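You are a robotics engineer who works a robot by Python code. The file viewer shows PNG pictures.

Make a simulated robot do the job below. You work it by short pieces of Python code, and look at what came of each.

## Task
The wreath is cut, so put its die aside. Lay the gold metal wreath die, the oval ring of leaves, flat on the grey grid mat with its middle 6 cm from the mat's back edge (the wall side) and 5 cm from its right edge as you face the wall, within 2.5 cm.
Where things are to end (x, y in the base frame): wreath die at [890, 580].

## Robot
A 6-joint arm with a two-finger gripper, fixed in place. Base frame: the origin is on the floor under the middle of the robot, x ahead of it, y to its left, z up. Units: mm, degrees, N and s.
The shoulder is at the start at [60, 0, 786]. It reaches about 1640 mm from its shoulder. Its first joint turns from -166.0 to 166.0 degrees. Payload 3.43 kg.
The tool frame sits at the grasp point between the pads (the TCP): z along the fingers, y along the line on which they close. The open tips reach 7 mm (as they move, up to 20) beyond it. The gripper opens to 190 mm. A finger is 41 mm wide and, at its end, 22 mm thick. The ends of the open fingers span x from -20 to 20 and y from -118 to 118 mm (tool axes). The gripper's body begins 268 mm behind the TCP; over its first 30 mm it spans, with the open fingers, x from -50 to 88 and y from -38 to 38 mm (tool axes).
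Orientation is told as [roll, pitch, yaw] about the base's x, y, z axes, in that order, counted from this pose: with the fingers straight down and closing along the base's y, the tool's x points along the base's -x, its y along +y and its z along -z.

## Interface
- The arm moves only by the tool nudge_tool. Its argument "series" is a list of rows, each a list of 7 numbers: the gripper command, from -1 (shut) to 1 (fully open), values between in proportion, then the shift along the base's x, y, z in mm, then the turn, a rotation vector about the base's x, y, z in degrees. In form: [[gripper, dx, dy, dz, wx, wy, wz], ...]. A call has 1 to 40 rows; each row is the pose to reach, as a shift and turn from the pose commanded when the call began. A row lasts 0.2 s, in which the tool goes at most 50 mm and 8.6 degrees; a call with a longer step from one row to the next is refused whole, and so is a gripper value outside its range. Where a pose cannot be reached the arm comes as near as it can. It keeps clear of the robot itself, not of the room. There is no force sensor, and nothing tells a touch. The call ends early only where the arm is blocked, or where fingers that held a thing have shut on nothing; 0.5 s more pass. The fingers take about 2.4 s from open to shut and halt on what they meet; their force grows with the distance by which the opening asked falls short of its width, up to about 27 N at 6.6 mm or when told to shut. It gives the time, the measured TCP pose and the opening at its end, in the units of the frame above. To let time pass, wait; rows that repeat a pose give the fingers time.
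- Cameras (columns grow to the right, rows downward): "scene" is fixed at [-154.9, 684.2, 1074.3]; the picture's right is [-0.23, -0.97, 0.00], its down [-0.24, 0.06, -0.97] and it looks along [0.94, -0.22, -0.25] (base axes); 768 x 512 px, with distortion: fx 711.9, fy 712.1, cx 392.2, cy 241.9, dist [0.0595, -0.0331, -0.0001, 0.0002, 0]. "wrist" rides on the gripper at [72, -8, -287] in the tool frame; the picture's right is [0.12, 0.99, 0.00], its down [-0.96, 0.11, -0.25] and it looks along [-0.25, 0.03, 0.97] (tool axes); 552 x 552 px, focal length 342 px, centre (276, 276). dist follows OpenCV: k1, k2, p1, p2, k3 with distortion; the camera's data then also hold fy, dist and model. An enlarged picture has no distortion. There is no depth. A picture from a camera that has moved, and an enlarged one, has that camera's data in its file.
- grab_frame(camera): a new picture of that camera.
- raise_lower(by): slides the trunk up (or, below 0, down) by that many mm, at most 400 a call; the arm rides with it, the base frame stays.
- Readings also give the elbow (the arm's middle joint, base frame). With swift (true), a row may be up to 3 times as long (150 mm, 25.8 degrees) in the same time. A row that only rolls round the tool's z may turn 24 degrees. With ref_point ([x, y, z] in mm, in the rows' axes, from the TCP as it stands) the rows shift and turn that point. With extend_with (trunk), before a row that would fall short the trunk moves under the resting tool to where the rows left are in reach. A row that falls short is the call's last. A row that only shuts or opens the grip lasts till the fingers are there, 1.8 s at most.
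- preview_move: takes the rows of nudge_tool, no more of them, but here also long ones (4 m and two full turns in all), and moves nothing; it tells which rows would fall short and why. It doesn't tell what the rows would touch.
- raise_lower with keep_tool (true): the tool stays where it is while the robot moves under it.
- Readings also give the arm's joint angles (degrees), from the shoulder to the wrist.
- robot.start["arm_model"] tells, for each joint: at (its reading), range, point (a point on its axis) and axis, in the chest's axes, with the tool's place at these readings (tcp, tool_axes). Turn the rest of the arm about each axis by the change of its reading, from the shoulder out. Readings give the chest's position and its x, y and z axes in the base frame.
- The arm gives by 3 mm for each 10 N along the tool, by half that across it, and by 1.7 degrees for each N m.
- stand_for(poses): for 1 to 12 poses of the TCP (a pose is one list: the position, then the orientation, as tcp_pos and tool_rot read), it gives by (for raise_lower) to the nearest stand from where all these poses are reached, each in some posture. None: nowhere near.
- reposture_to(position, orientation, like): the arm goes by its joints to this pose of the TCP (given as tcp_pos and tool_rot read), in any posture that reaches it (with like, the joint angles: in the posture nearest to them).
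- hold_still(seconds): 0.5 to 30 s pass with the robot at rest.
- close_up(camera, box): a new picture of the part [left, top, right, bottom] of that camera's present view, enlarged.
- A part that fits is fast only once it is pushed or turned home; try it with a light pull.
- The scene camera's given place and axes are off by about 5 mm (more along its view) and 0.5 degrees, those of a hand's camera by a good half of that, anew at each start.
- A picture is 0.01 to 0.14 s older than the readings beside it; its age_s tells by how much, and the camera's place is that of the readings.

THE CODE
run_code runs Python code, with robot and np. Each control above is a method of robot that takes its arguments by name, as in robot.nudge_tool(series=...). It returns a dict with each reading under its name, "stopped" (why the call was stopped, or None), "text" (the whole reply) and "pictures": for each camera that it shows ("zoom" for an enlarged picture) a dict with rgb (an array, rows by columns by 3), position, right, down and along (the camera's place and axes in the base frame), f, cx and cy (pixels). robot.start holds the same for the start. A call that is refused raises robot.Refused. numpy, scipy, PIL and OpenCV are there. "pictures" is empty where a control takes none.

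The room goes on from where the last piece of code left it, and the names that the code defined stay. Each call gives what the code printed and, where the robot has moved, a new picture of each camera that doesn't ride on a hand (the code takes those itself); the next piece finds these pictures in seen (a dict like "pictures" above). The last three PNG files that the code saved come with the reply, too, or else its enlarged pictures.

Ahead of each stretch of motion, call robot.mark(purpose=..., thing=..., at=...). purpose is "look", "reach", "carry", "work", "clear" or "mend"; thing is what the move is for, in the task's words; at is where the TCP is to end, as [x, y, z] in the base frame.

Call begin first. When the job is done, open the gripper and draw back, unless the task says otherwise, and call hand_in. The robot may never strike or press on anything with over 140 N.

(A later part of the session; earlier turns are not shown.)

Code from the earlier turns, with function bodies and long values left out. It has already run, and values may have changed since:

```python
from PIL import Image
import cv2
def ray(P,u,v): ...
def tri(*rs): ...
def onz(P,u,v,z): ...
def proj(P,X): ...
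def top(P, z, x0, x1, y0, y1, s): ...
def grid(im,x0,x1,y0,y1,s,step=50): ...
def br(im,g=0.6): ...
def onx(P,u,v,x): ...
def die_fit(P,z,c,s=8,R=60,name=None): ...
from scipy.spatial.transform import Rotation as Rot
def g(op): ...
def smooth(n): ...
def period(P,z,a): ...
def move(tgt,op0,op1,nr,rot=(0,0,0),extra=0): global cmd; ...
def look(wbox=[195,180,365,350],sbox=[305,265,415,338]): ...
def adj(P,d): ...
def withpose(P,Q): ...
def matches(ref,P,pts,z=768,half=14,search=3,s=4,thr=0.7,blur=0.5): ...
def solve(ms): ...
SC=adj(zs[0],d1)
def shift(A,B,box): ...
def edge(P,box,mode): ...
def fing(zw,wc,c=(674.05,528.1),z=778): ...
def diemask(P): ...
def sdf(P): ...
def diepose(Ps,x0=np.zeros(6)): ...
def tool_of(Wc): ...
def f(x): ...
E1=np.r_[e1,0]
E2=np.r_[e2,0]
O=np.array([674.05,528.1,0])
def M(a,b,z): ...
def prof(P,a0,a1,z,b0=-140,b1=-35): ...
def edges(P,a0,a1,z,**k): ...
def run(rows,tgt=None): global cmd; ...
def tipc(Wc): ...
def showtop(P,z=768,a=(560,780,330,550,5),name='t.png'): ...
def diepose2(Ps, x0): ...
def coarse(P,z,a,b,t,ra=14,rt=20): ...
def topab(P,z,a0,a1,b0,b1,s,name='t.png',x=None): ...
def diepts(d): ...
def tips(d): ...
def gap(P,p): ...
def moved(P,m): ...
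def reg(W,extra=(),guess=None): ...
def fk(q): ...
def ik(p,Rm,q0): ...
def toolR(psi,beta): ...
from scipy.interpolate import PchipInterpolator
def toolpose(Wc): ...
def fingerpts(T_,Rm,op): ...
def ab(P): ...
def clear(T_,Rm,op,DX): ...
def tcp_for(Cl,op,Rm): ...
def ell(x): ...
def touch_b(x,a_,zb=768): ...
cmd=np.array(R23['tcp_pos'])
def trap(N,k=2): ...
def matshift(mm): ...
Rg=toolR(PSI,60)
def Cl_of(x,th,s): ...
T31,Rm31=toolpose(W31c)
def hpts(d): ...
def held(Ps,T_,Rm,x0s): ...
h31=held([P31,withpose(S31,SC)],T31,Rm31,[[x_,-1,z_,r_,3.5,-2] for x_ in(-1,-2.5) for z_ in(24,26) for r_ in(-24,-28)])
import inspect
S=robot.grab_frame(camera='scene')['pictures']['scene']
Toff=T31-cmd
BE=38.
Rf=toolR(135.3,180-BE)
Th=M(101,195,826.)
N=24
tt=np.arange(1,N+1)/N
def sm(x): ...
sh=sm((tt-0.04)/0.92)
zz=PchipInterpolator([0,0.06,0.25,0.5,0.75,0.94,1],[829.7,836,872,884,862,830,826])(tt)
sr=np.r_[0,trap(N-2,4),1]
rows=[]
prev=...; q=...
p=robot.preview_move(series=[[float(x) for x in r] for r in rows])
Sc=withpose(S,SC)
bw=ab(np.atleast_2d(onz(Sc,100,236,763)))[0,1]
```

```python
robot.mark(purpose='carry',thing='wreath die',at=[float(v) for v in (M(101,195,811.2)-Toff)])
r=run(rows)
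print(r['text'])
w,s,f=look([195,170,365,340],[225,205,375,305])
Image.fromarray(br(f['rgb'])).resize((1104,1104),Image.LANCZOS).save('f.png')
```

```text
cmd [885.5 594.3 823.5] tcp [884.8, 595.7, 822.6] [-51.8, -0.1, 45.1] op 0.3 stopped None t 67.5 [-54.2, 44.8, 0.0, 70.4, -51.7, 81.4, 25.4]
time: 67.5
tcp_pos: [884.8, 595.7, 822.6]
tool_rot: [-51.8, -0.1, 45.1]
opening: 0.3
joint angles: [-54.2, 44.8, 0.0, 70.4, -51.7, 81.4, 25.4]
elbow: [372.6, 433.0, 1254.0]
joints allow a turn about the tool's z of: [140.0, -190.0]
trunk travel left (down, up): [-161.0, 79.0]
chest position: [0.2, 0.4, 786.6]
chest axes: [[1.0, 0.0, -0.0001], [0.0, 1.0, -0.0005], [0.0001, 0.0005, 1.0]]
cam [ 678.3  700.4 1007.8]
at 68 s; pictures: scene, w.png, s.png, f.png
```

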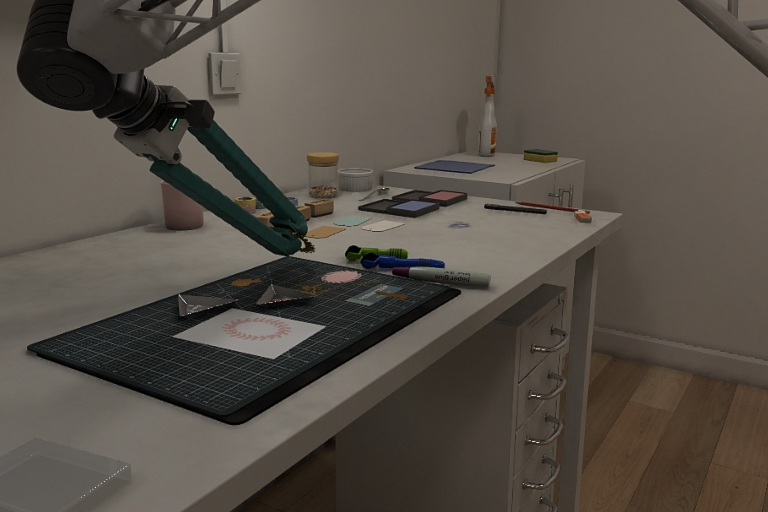

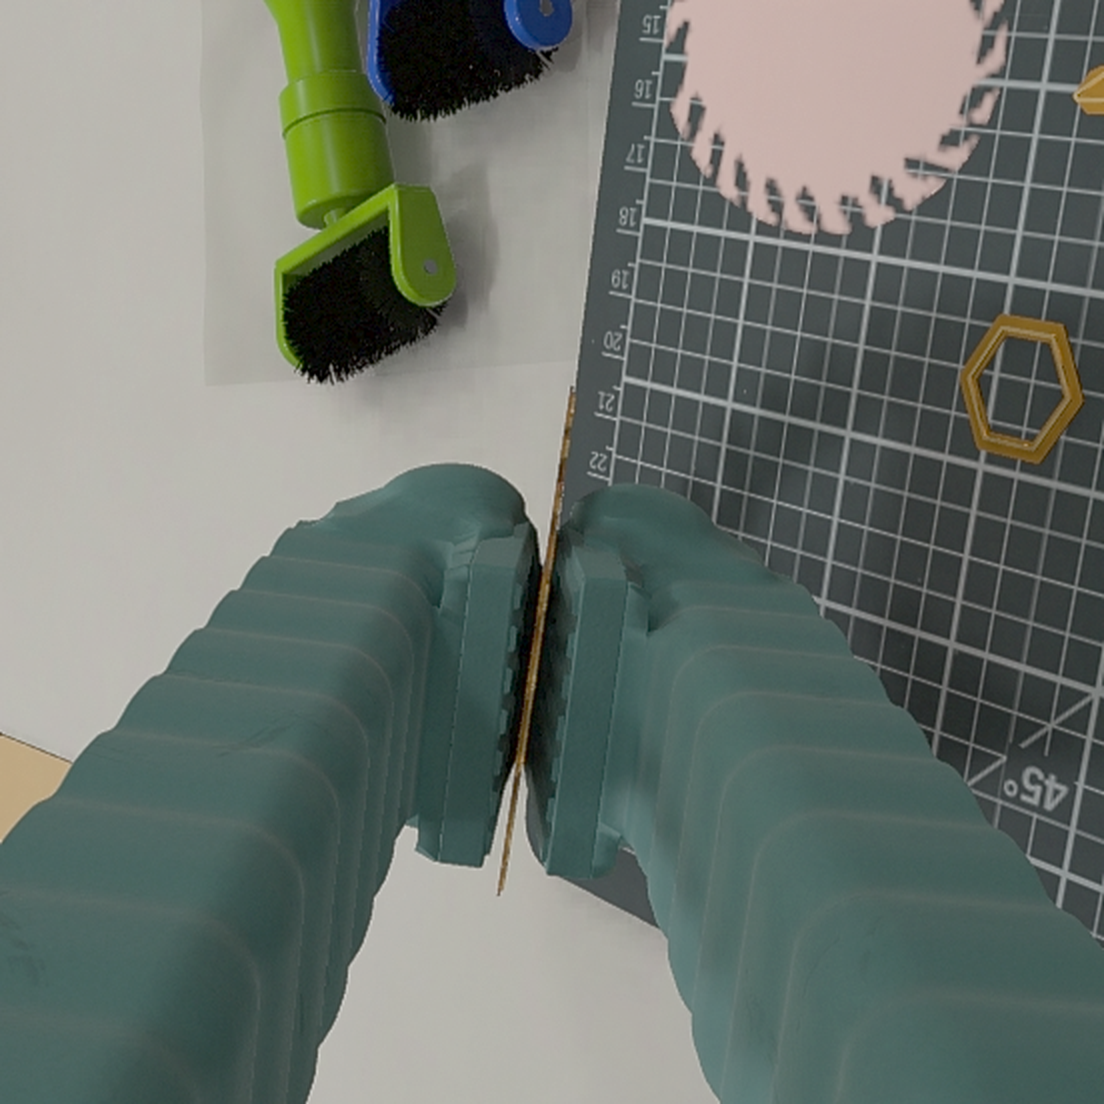

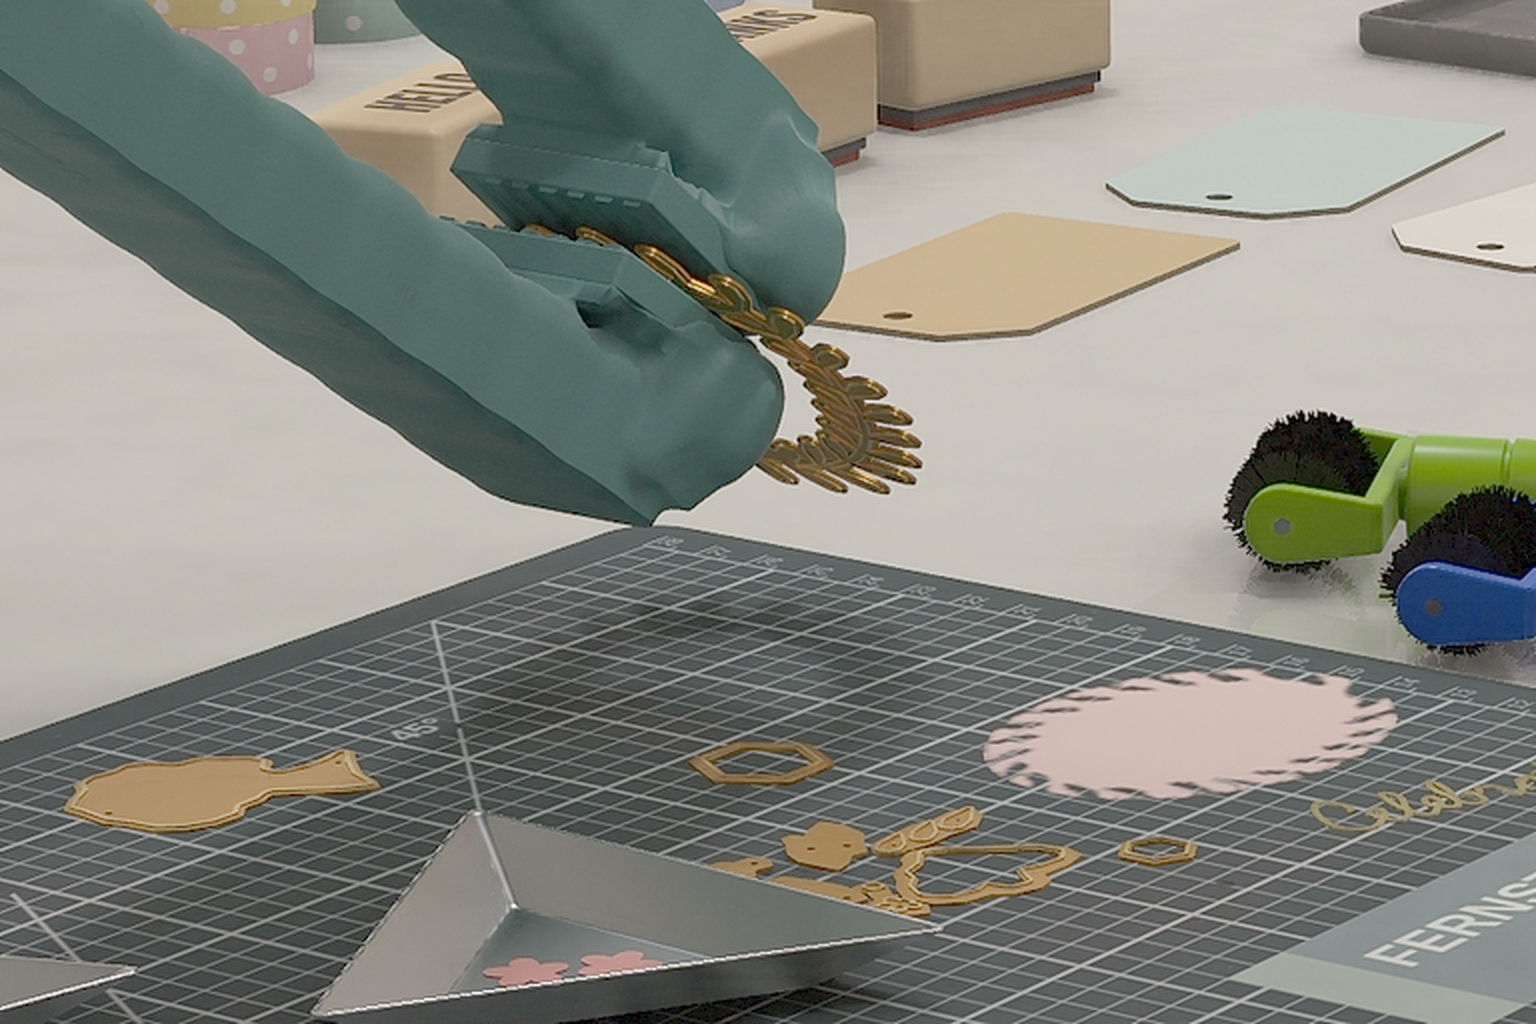

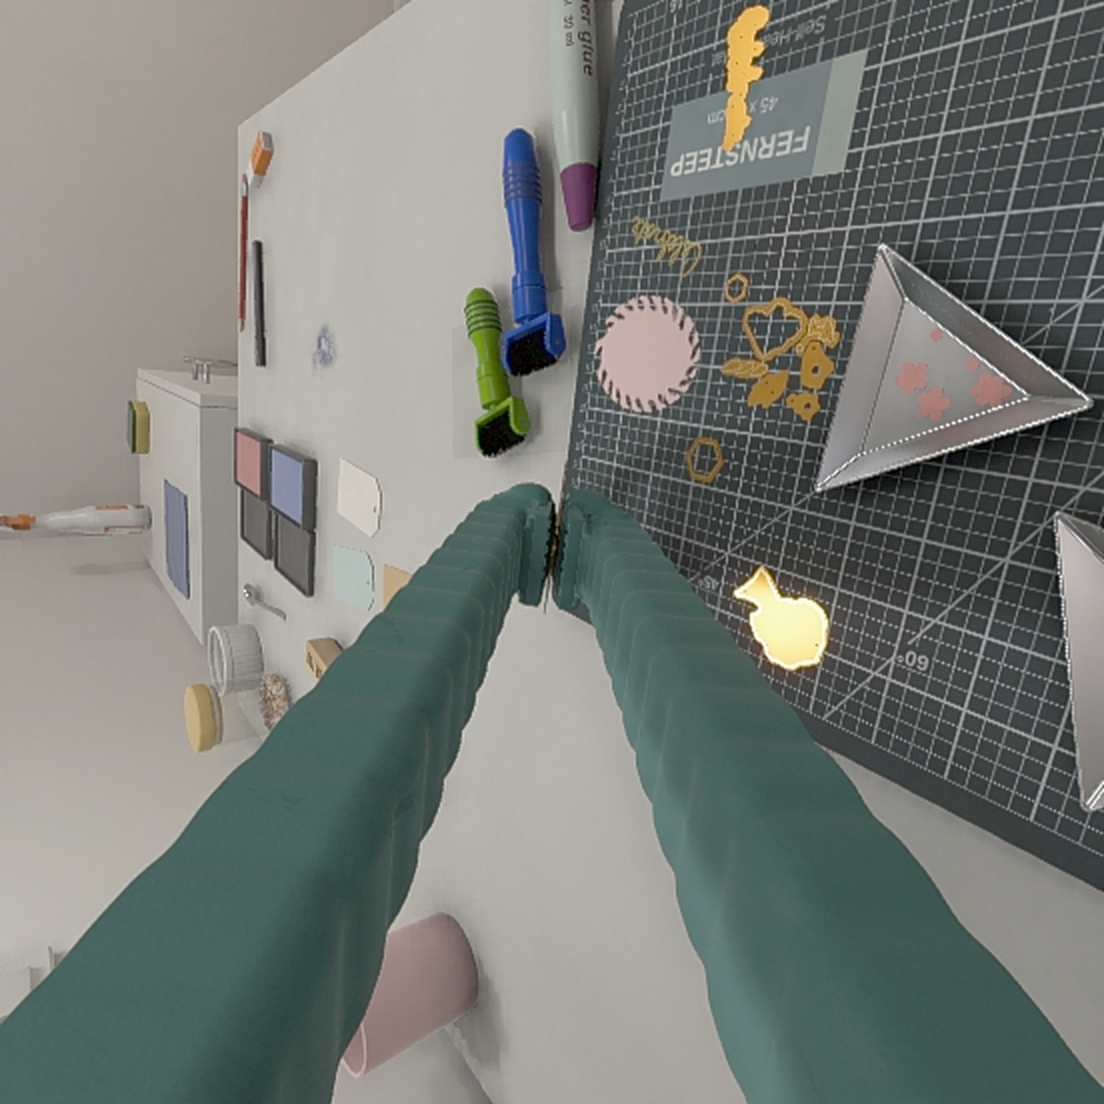

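```python
w32,s32,f32=w,s,f
W32c=reg(f,[w],guess=adj(f,np.array([0,1,1.5,0,0,0.])))
T32,Rm32=toolpose(W32c)
print('T',T32.round(1),ab(T32[None]).round(1),'T-cmd',(T32-cmd).round(1),'dR',np.degrees(Rot.from_matrix(Rm32@Rf.T).as_rotvec()).round(2))
h32=held([withpose(s,SC),withpose(w,W32c)],T32,Rm32,[h31,h31+[0,0,0,5,0,0],h31+[0,0,0,0,-2,2],[-2.8,0.5,25,-26,-1.5,0]])
im=br(s['rgb'],0.5).copy();im=cv2.resize(im,None,fx=2,fy=2,interpolation=cv2.INTER_CUBIC)
Sp=withpose(s,SC)
for hh,c in((h32,(255,0,0)),):
    for p in proj(Sp,T32+hpts(hh)@Rm32.T): cv2.circle(im,(int((p[0]+.5)*2),int((p[1]+.5)*2)),0,c,1)
F=fingerpts(T32,Rm32,0.3)
for p in proj(Sp,F[1]): cv2.circle(im,(int((p[0]+.5)*2),int((p[1]+.5)*2)),1,(255,255,0),1)
Image.fromarray(im).save('a.png')
print('lower finger min',F[1][:,2].min())
D=ab(T32+hpts(h32)@Rm32.T);print(D.min(0),D.max(0),D[D[:,2].argmin()])
topab(W32c,768.4,0,190,120,265,7,'t.png')
```

```text
reg 129 [-0.02  0.56  1.67] 0.16 cam [ 678.28  700.96 1009.47]
T [882.8 598.5 826.4] [[ 98.8 196.9 826.4]] T-cmd [-2.7  4.2  2.8] dR [ 0.62  0.05 -0.18]
held [ -0.4   0.5  23.  -25.8  -1.9   1.2] 0.49 lowest [925.7 570.4 784.3]
lower finger min 795.723920914991
[ 83.16884778 160.17458904 784.31775672] [149.06403184 235.00342489 839.80020253] [149.06403184 207.12557885 784.31775672]
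at 68 s; pictures: a.png, t.png
```

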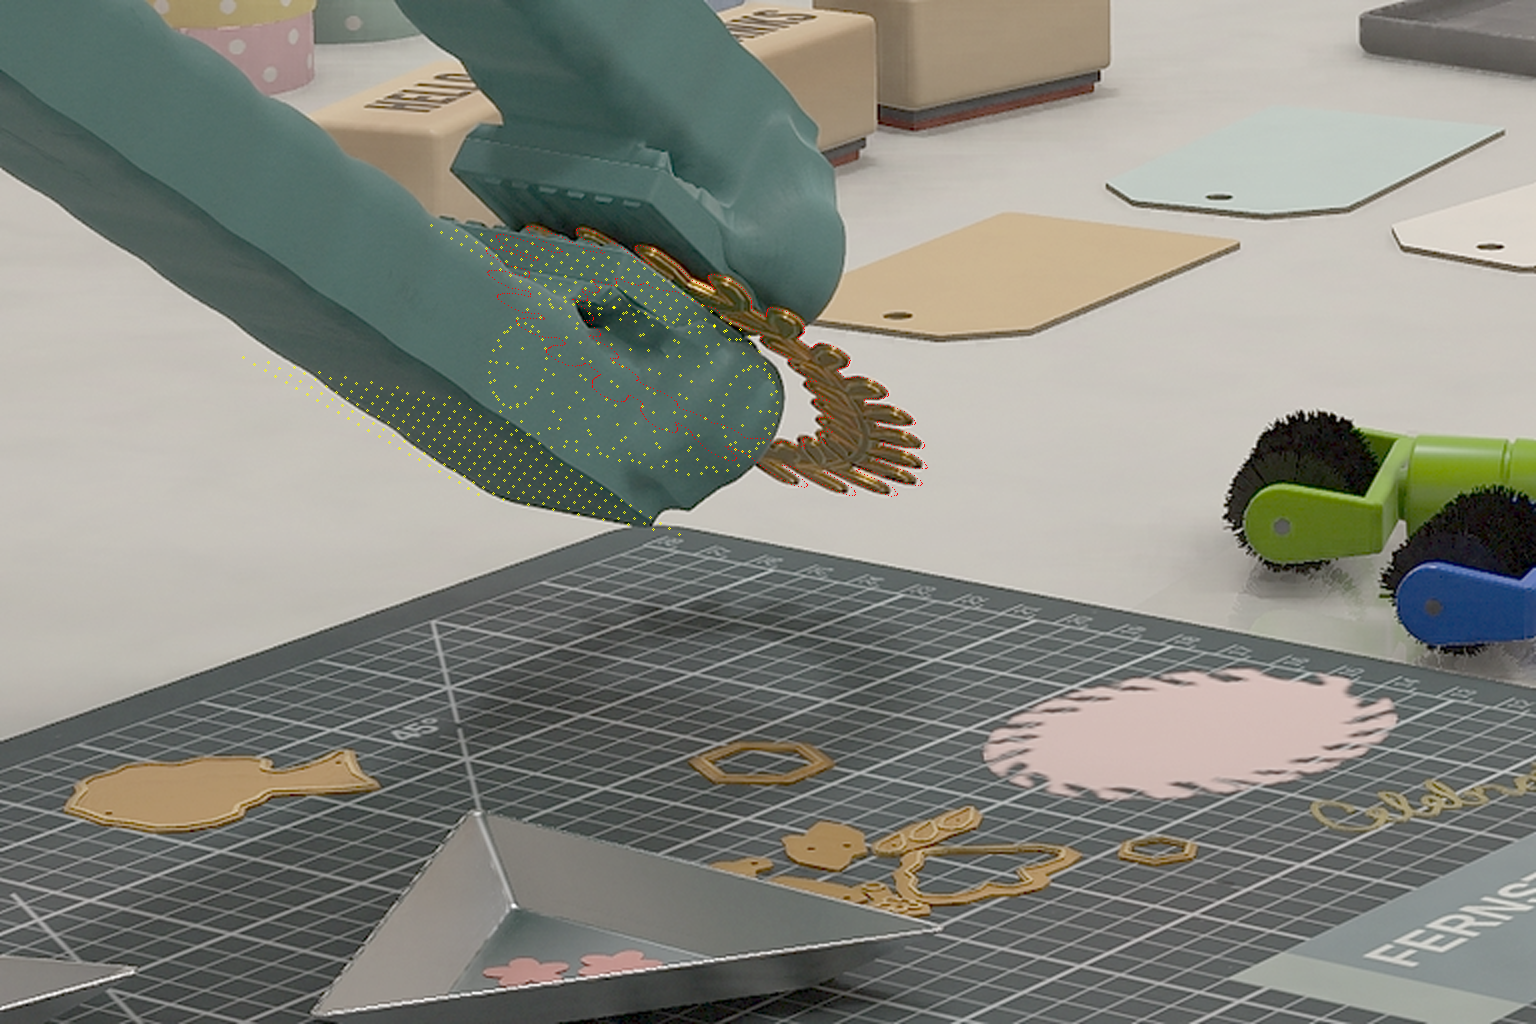

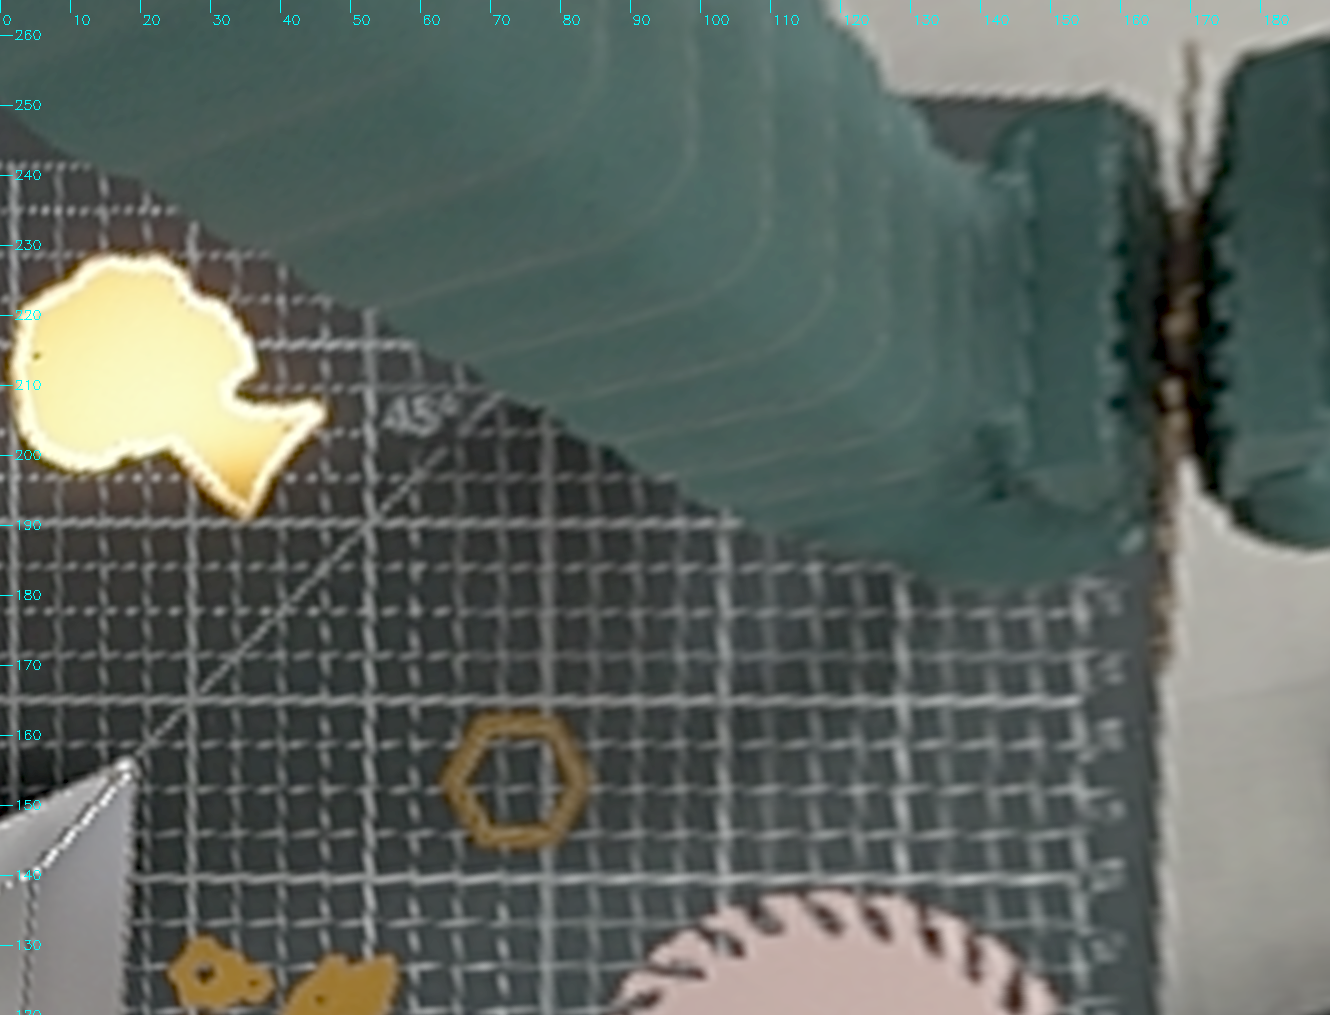

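```python
d=4.5*E1-0.5*E2+np.array([0,0,-15.6])
print('clear at op 22',fingerpts(T32+d,Rm32,22)[1][:,2].min()-768)
rows=[[-1,*(d*k),0,0,0] for k in smooth(4)]+[[g(22),*d,0,0,0]]
robot.mark(purpose='carry',thing='wreath die',at=[float(v) for v in cmd+d])
r=run(rows)
w,s,f=look([195,170,365,340],[225,205,375,305])
```

```text
clear at op 22 3.9127588390401797
cmd [888.4 590.8 807.9] tcp [887.1, 590.6, 807.1] [-51.8, 0.0, 45.1] op 22.1 stopped None t 69.0 [-54.0, 45.2, 0.0, 71.5, -52.0, 80.3, 26.4]
cam [680.2 696.2 992.9]
at 69 s; pictures: scene, w.png, s.png
```

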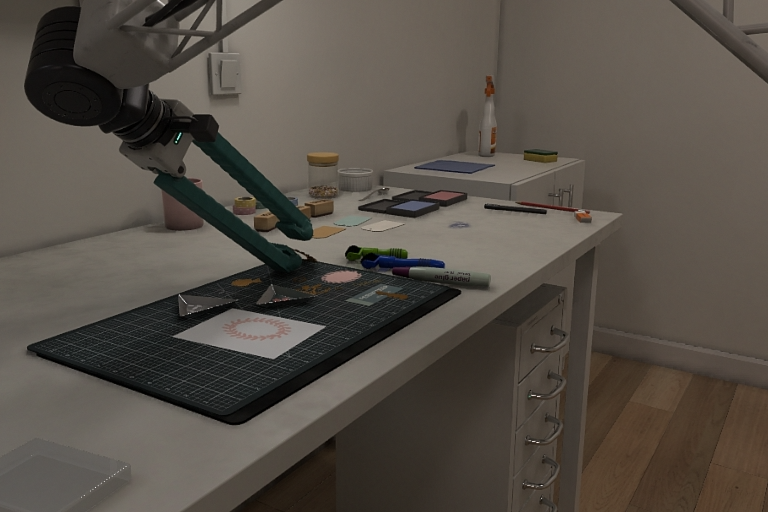

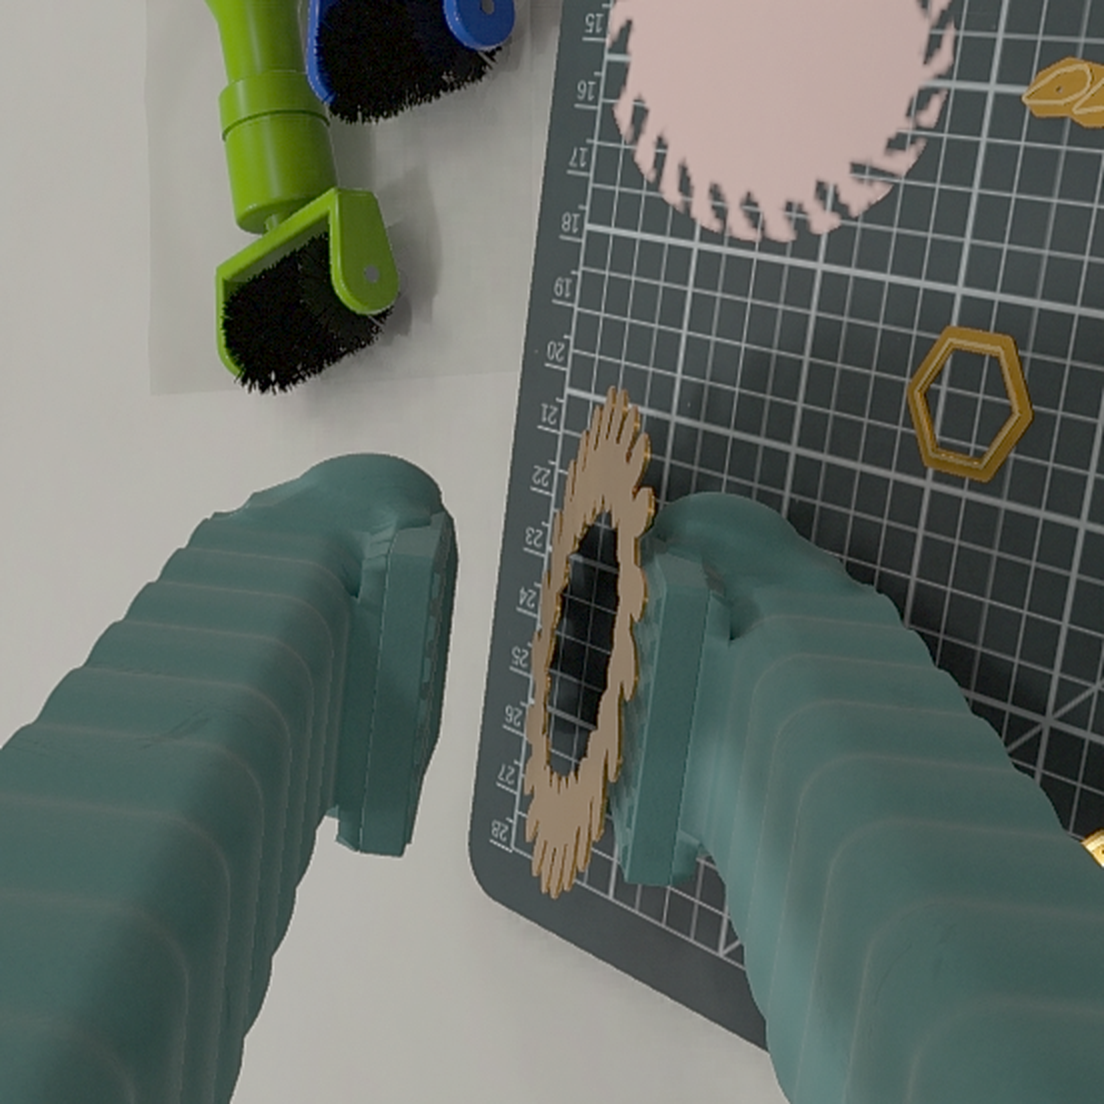

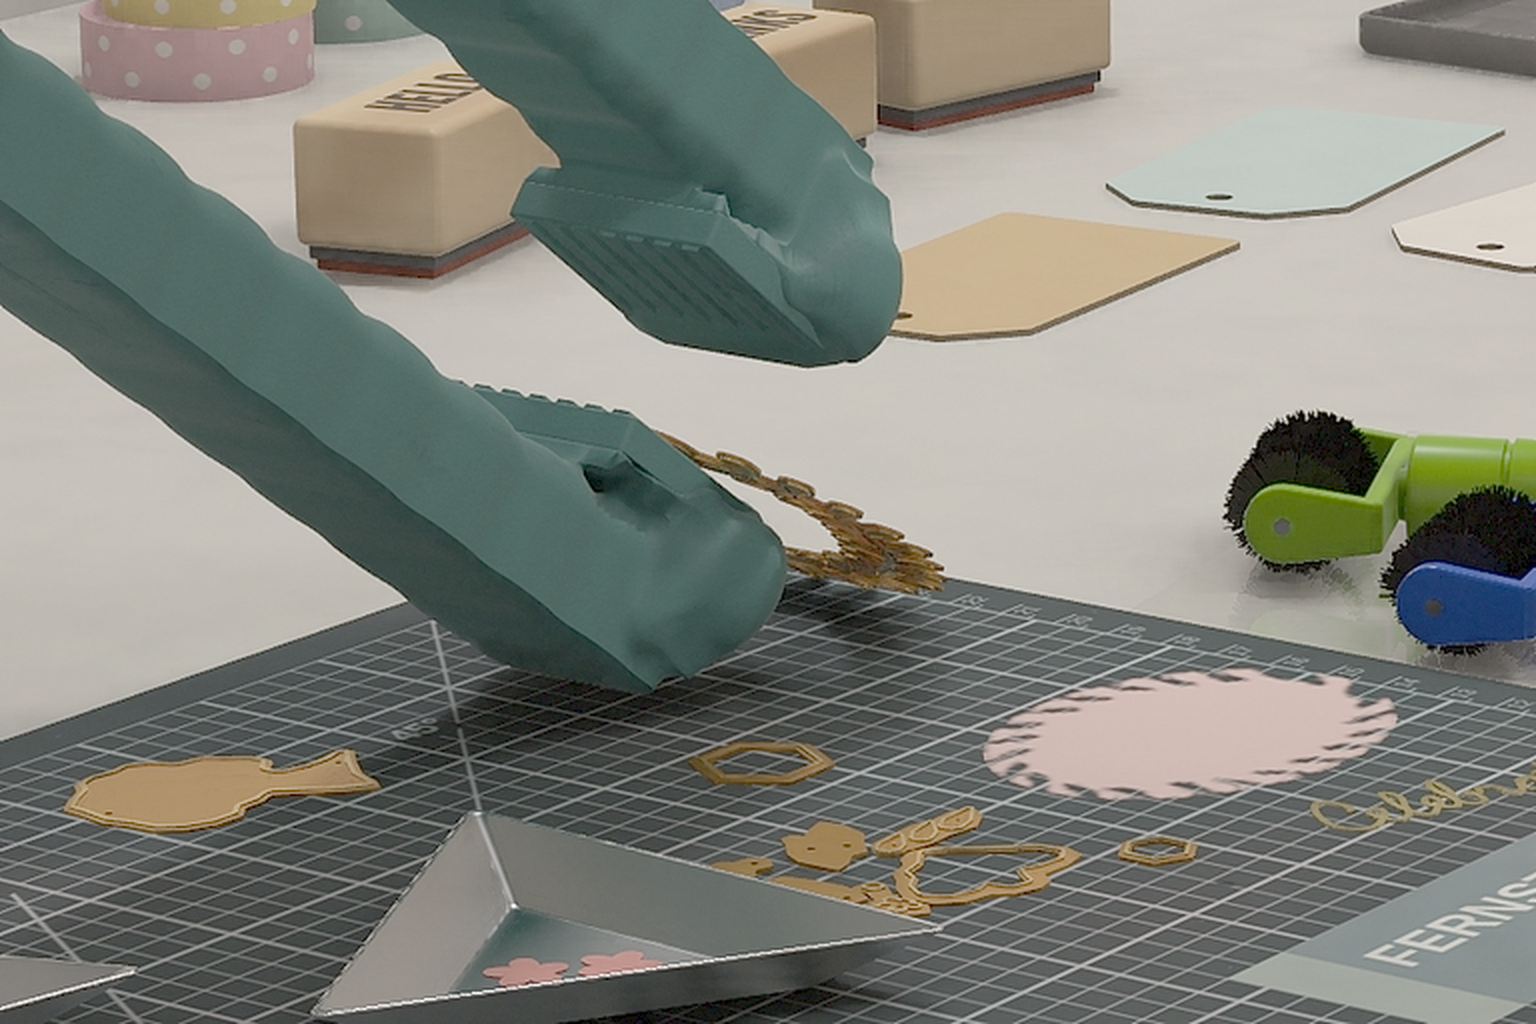

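```python
w33,s33,f33=w,s,f
W33c=reg(f,[w],guess=adj(f,np.array([0,0.6,1.7,0,0,0.])))
T33,Rm33=toolpose(W33c)
print('T',ab(T33[None]).round(1),'T-cmd',(T33-cmd).round(1))
Sp=withpose(s,SC);Wp=withpose(w,W33c)
h33=held([Sp,Wp],T33,Rm33,[[-0.4,7,24,-26,7,1],[-0.4,7,25,-26,9,1],[-0.4,8,24,-24,8,1],[-0.4,7,26,-28,8,0]])
D=ab(T33+hpts(h33)@Rm33.T);print(D.min(0),D.max(0),D[D[:,2].argmin()],'centre',ab((T33+Rm33@h33[:3])[None]))
im=cv2.resize(br(w['rgb']),None,fx=2,fy=2,interpolation=cv2.INTER_CUBIC)
for p in proj(Wp,T33+hpts(h33)@Rm33.T): cv2.circle(im,(int((p[0]+.5)*2),int((p[1]+.5)*2)),0,(255,0,0),1)
Image.fromarray(im[300:950,350:850]).resize((1000,1300)).save('a.png')
print('clear',fingerpts(T33,Rm33,22.1)[1][:,2].min()-768)
```

```text
reg 103 [0.63 0.9  0.73] 0.153 cam [680.83 697.1  993.63]
T [[103.4 195.6 810.5]] T-cmd [-3.2  3.5  2.6]
held [  1.4   6.4  16.5 -27.    6.3   1.5] 0.22 lowest [923.  568.6 772.9]
[ 75.41391364 156.99113188 772.93637648] [148.4001648  232.02080691 818.25332731] [148.36612746 203.96385198 772.93637648] centre [[112.39111869 194.25036366 795.20215103]]
clear 3.6265076659083206
at 69 s; pictures: a.png
```

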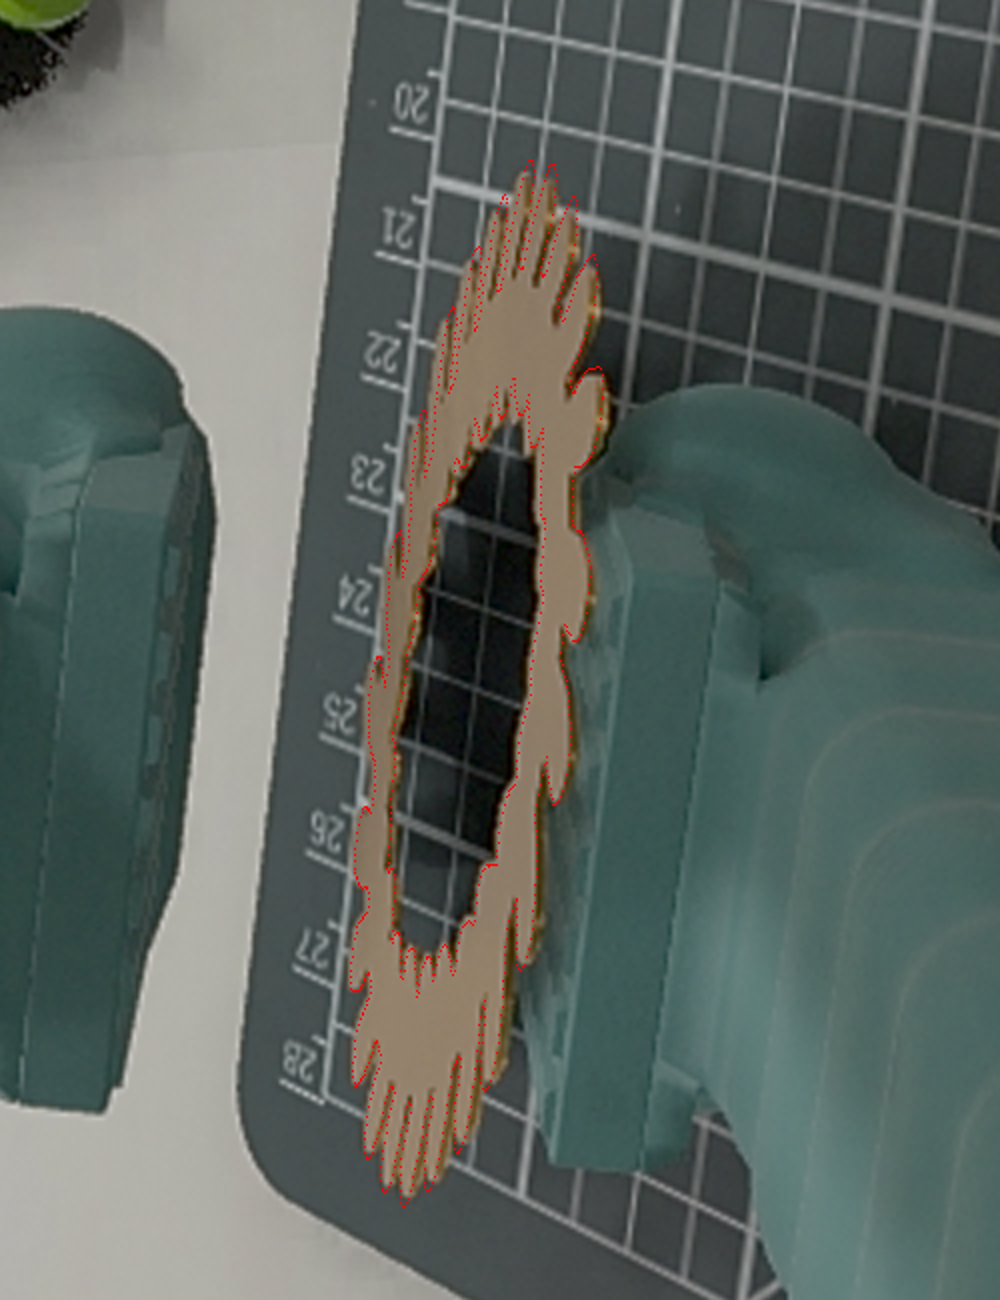

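```python
op=22.1;yc=op/2+11;zc=9-(yc-26.5)**2/538
C33=T33+Rm33[:,2]*zc+Rm33[:,1]*yc;print('C',ab(C33[None]).round(1))
def pose_at(da,dbeta,clr=3.8,op=22.1):
    yc=op/2+11;zc=9-(yc-26.5)**2/538
    dR=toolR(135.3,180-BE-dbeta)@Rf.T;Rm=dR@Rm33
    T=C33+da*E1-Rm[:,2]*zc-Rm[:,1]*yc
    T[2]+=clr-(fingerpts(T,Rm,op)[1][:,2].min()-768)
    return T,Rm,dR
cmd33=cmd.copy()
rows=[]
for k in trap(7):
    T,Rm,dR=pose_at(-25*k,5*k*k)
    rows.append([g(22),*(T-T33),*np.degrees(Rot.from_matrix(dR).as_rotvec())])
print(np.round(rows,1))
robot.mark(purpose='carry',thing='wreath die',at=[float(v) for v in cmd+rows[-1][1:4]])
r=run(rows);dR34=dR
w,s,f=look([195,170,365,340],[225,205,375,305])
```

```text
C [[ 96.8 195.8 787.7]]
[[ -0.8  -0.9   0.9   0.2   0.    0.   -0. ]
 [ -0.8  -3.5   3.5   0.1   0.1   0.1   0. ]
 [ -0.8  -6.9   6.8  -0.1   0.6   0.6   0. ]
 [ -0.8 -10.2  10.1  -0.5   1.3   1.3   0. ]
 [ -0.8 -13.3  13.2  -1.    2.3   2.3  -0. ]
 [ -0.8 -15.6  15.5  -1.5   3.2   3.2   0. ]
 [ -0.8 -16.4  16.2  -1.7   3.5   3.6  -0. ]]
cmd [872.  607.  806.2] tcp [871.7, 606.4, 807.1] [-47.0, 0.0, 45.0] op 22.1 stopped None t 70.9 [-54.0, 44.4, 0.0, 70.0, -47.3, 79.7, 24.0]
cam [ 677.   701.  1008.5]
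at 71 s; pictures: scene, w.png, s.png
```

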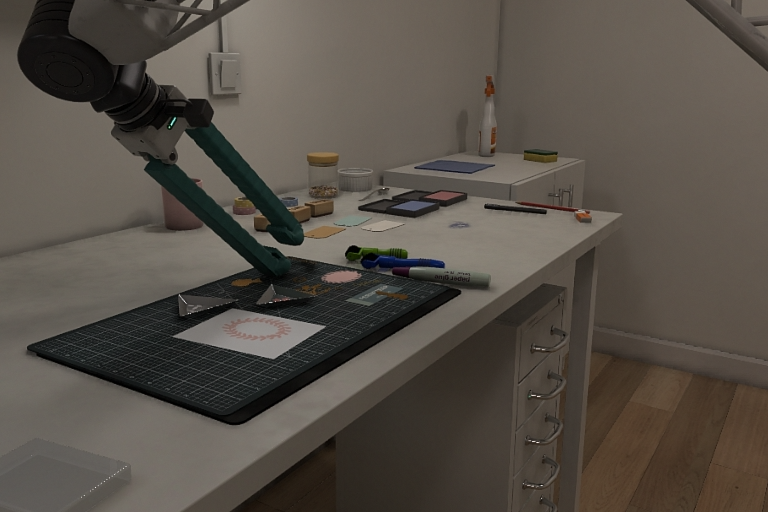

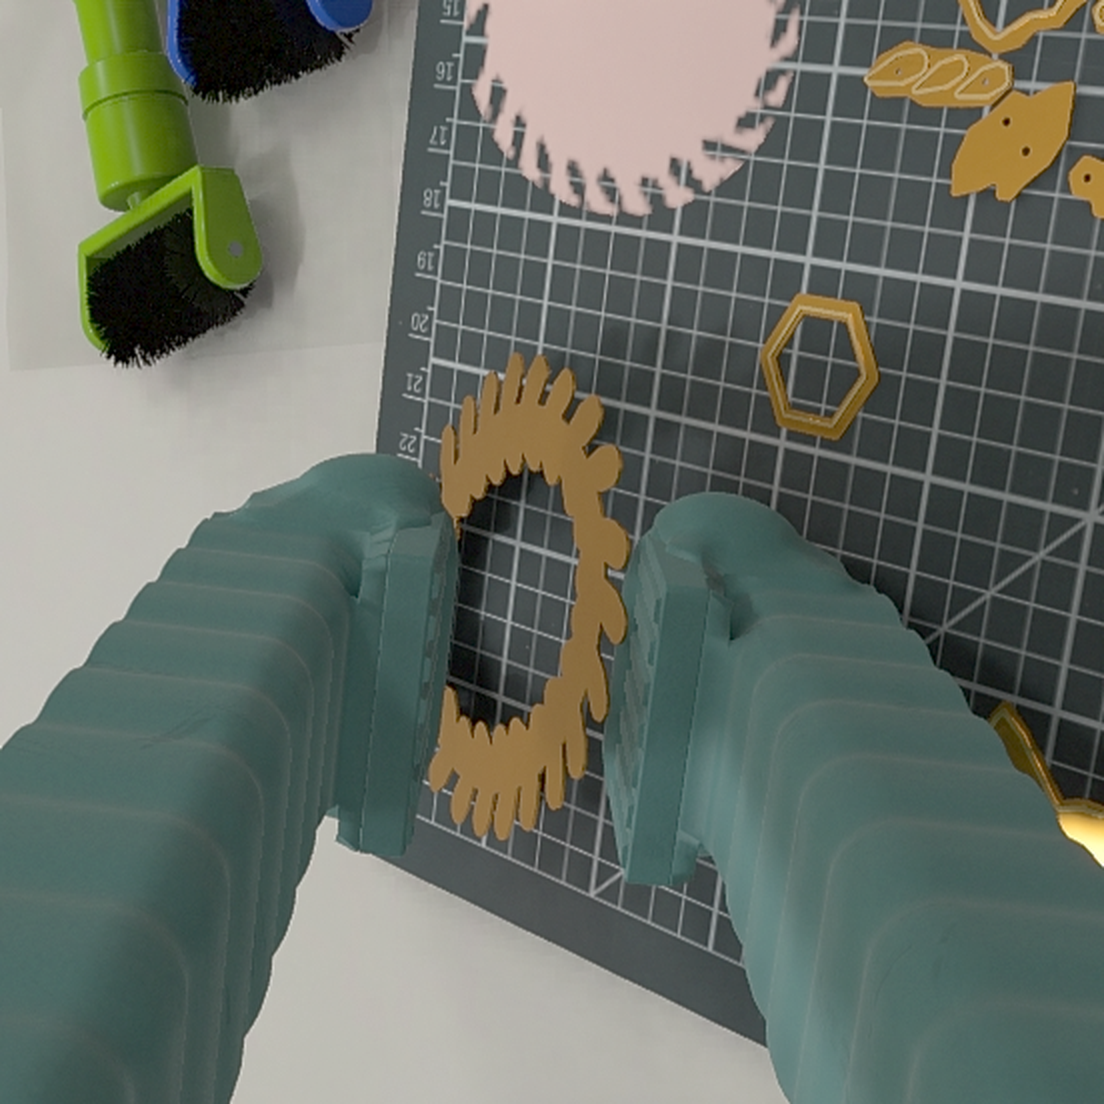

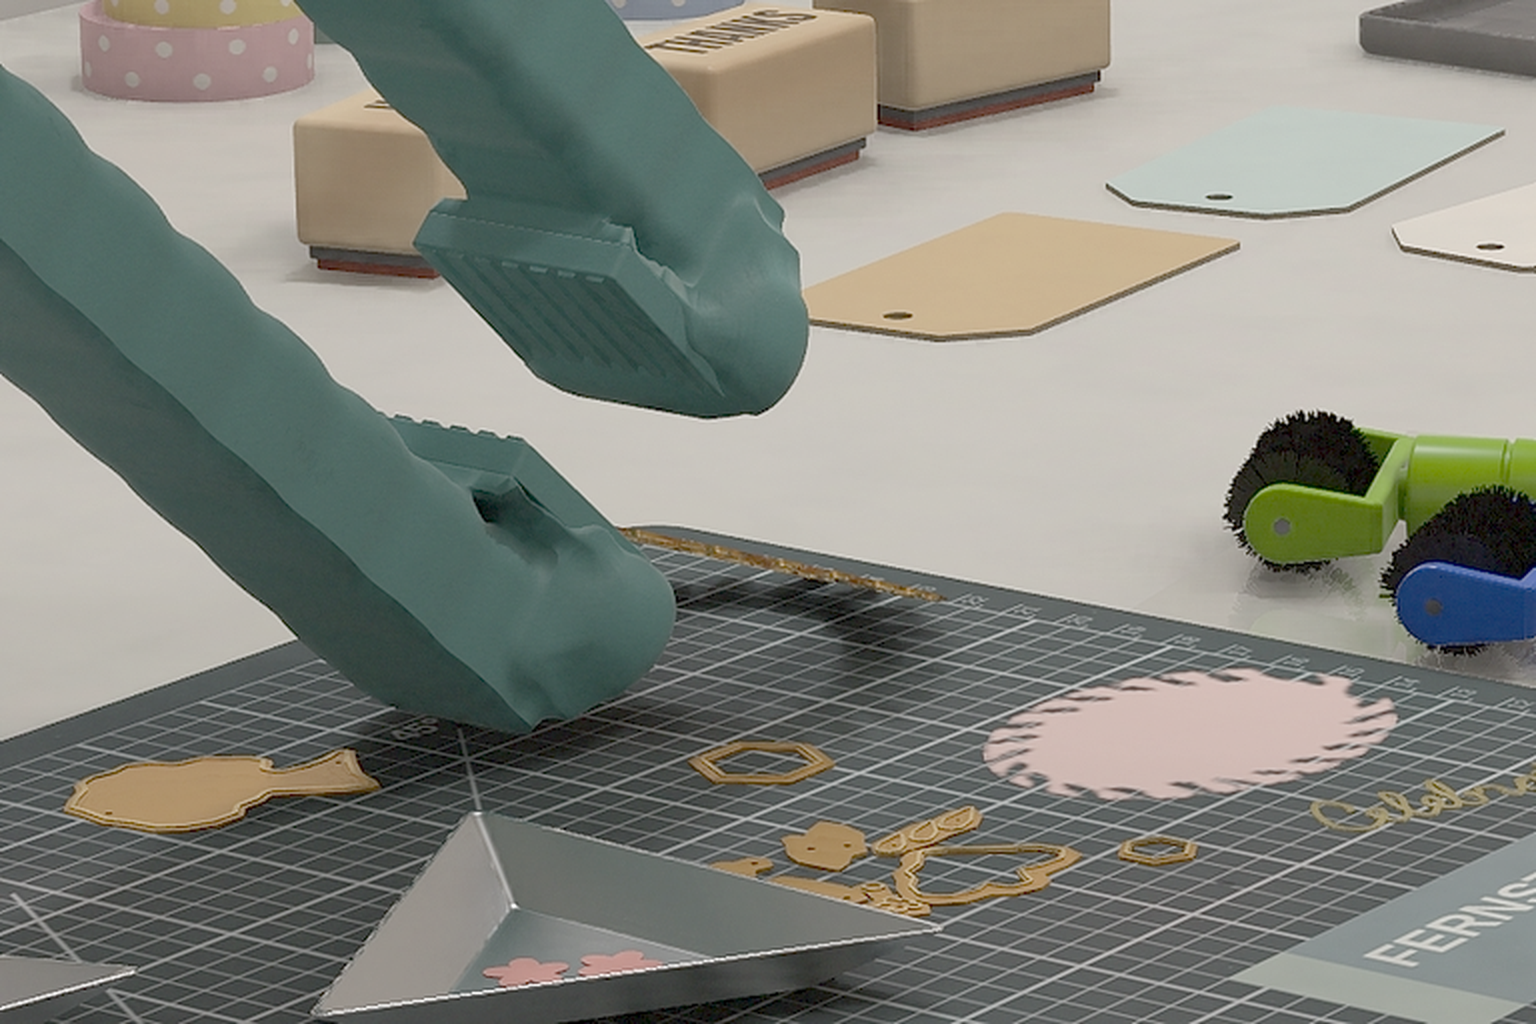

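```python
w34,s34,f34=w,s,f
W34c=reg(f,[w],guess=adj(f,np.array([0.3,0.7,1.2,0,0,0.])))
T34,Rm34=toolpose(W34c)
print('T',ab(T34[None]).round(1),'T-cmd',(T34-cmd).round(1),'clear',fingerpts(T34,Rm34,22.1)[1][:,2].min()-768)
Sp=withpose(s,SC);Wp=withpose(w,W34c)
x0s=[]
for al in(19,21):
  for bb in(193,195):
    c=M(154-41.7*np.cos(np.radians(al)),bb,768.4+41.7*np.sin(np.radians(al)))
    x0s.append([*(Rm34.T@(c-T34)),-28,43-al,0])
h34=held([Wp],T34,Rm34,x0s)
Dw=T34+hpts(h34)@Rm34.T
D=ab(Dw);F_=D[D[:,2].argmin()];print(D.min(0),D.max(0),F_,'centre',ab((T34+Rm34@h34[:3])[None]))
flat=np.c_[F_[0]-np.hypot(D[:,0]-F_[0],D[:,2]-F_[2]),D[:,1]]
print('flat range',flat.min(0),flat.max(0),'gap to hex',np.hypot(*(flat-[73.5,153.5]).T).min()-10.5)
print('C',ab((T34+Rm34[:,2]*zc+Rm34[:,1]*yc)[None]))
im=cv2.resize(br(w['rgb']),None,fx=2,fy=2,interpolation=cv2.INTER_CUBIC)
for p in proj(Wp,Dw): cv2.circle(im,(int((p[0]+.5)*2),int((p[1]+.5)*2)),0,(255,0,0),1)
Image.fromarray(im[280:900,350:900]).resize((1100,1240)).save('a.png')
```

```text
reg 126 [-0.59  1.37  1.32] 0.178 cam [ 676.41  702.37 1009.82]
T [[ 80.5 196.3 809.2]] T-cmd [-2.6  3.9  3. ] clear 4.124325107277059
held [  0.6  -4.7  44.  -28.2  21.8  -0.2] 0.44 lowest [929.9 566.2 767.2]
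[ 75.38217323 158.36085107 767.15408546] [154.98659351 233.72476866 798.35287491] [154.98659351 207.14737667 767.15408546] centre [[115.80802787 195.74609285 782.49962946]]
flat range [ 69.48672105 158.36085107] [154.98659351 233.72476866] gap to hex 4.023929071773953
C [[ 71.95703898 196.42964667 786.96961671]]
at 71 s; pictures: a.png
```

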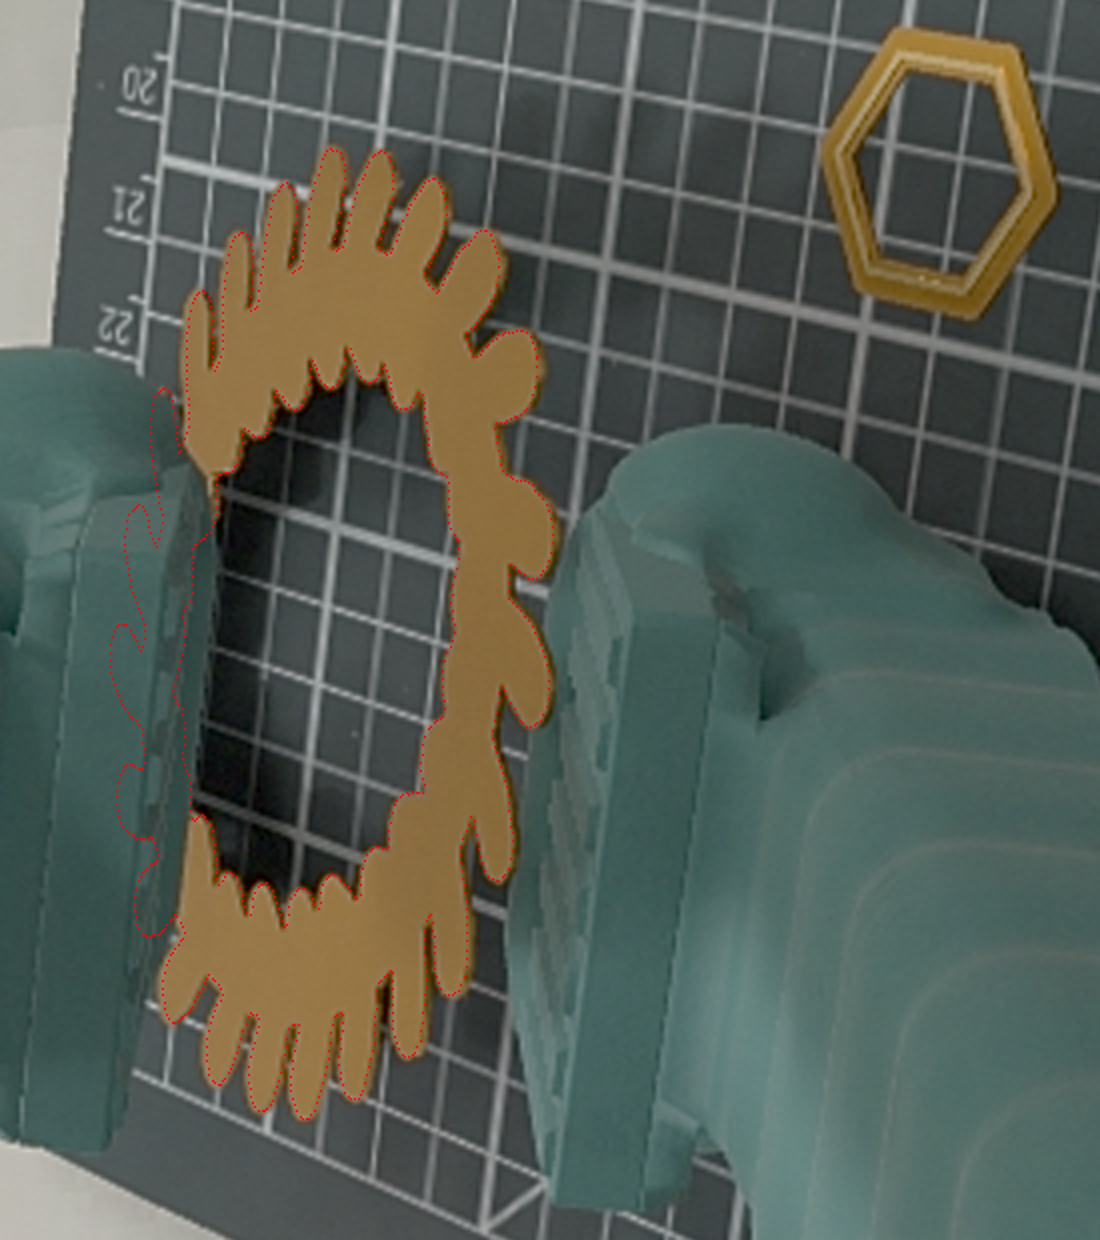

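```python
T0_,_,_=pose_at(-25,5)
rows=[]
ks=trap(7)
for k in ks:
    kb=min(1,k*1.15)
    T,Rm,dR=pose_at(-25-15*k**1.4,5+13*kb)
    rows.append([g(22),*(T-T0_+0.8*k*E2),*np.degrees(Rot.from_matrix(dR@dR34.T).as_rotvec())])
print(np.round(rows,1))
robot.mark(purpose='carry',thing='wreath die',at=[float(v) for v in cmd+rows[-1][1:4]])
r=run(rows);dR35=dR
w,s,f=look([165,160,345,340],[225,205,375,305])
```

```text
[[-0.8  0.1 -0.  -0.3  0.5  0.5  0. ]
 [-0.8 -0.2  0.4 -1.3  2.1  2.1  0. ]
 [-0.8 -1.1  1.6 -2.7  4.2  4.3  0. ]
 [-0.8 -2.5  3.1 -4.1  6.3  6.4  0. ]
 [-0.8 -4.2  5.1 -5.7  8.4  8.5  0. ]
 [-0.8 -6.   7.  -6.3  9.1  9.2  0. ]
 [-0.8 -6.7  7.8 -6.3  9.1  9.2  0. ]]
cmd [865.3 614.8 799.9] tcp [866.2, 614.1, 798.9] [-33.8, 0.2, 45.3] op 22.1 stopped None t 72.7 [-50.4, 42.3, 0.0, 68.0, -34.8, 76.2, 15.7]
cam [ 707.   671.3 1042.7]
at 73 s; pictures: scene, w.png, s.png
```

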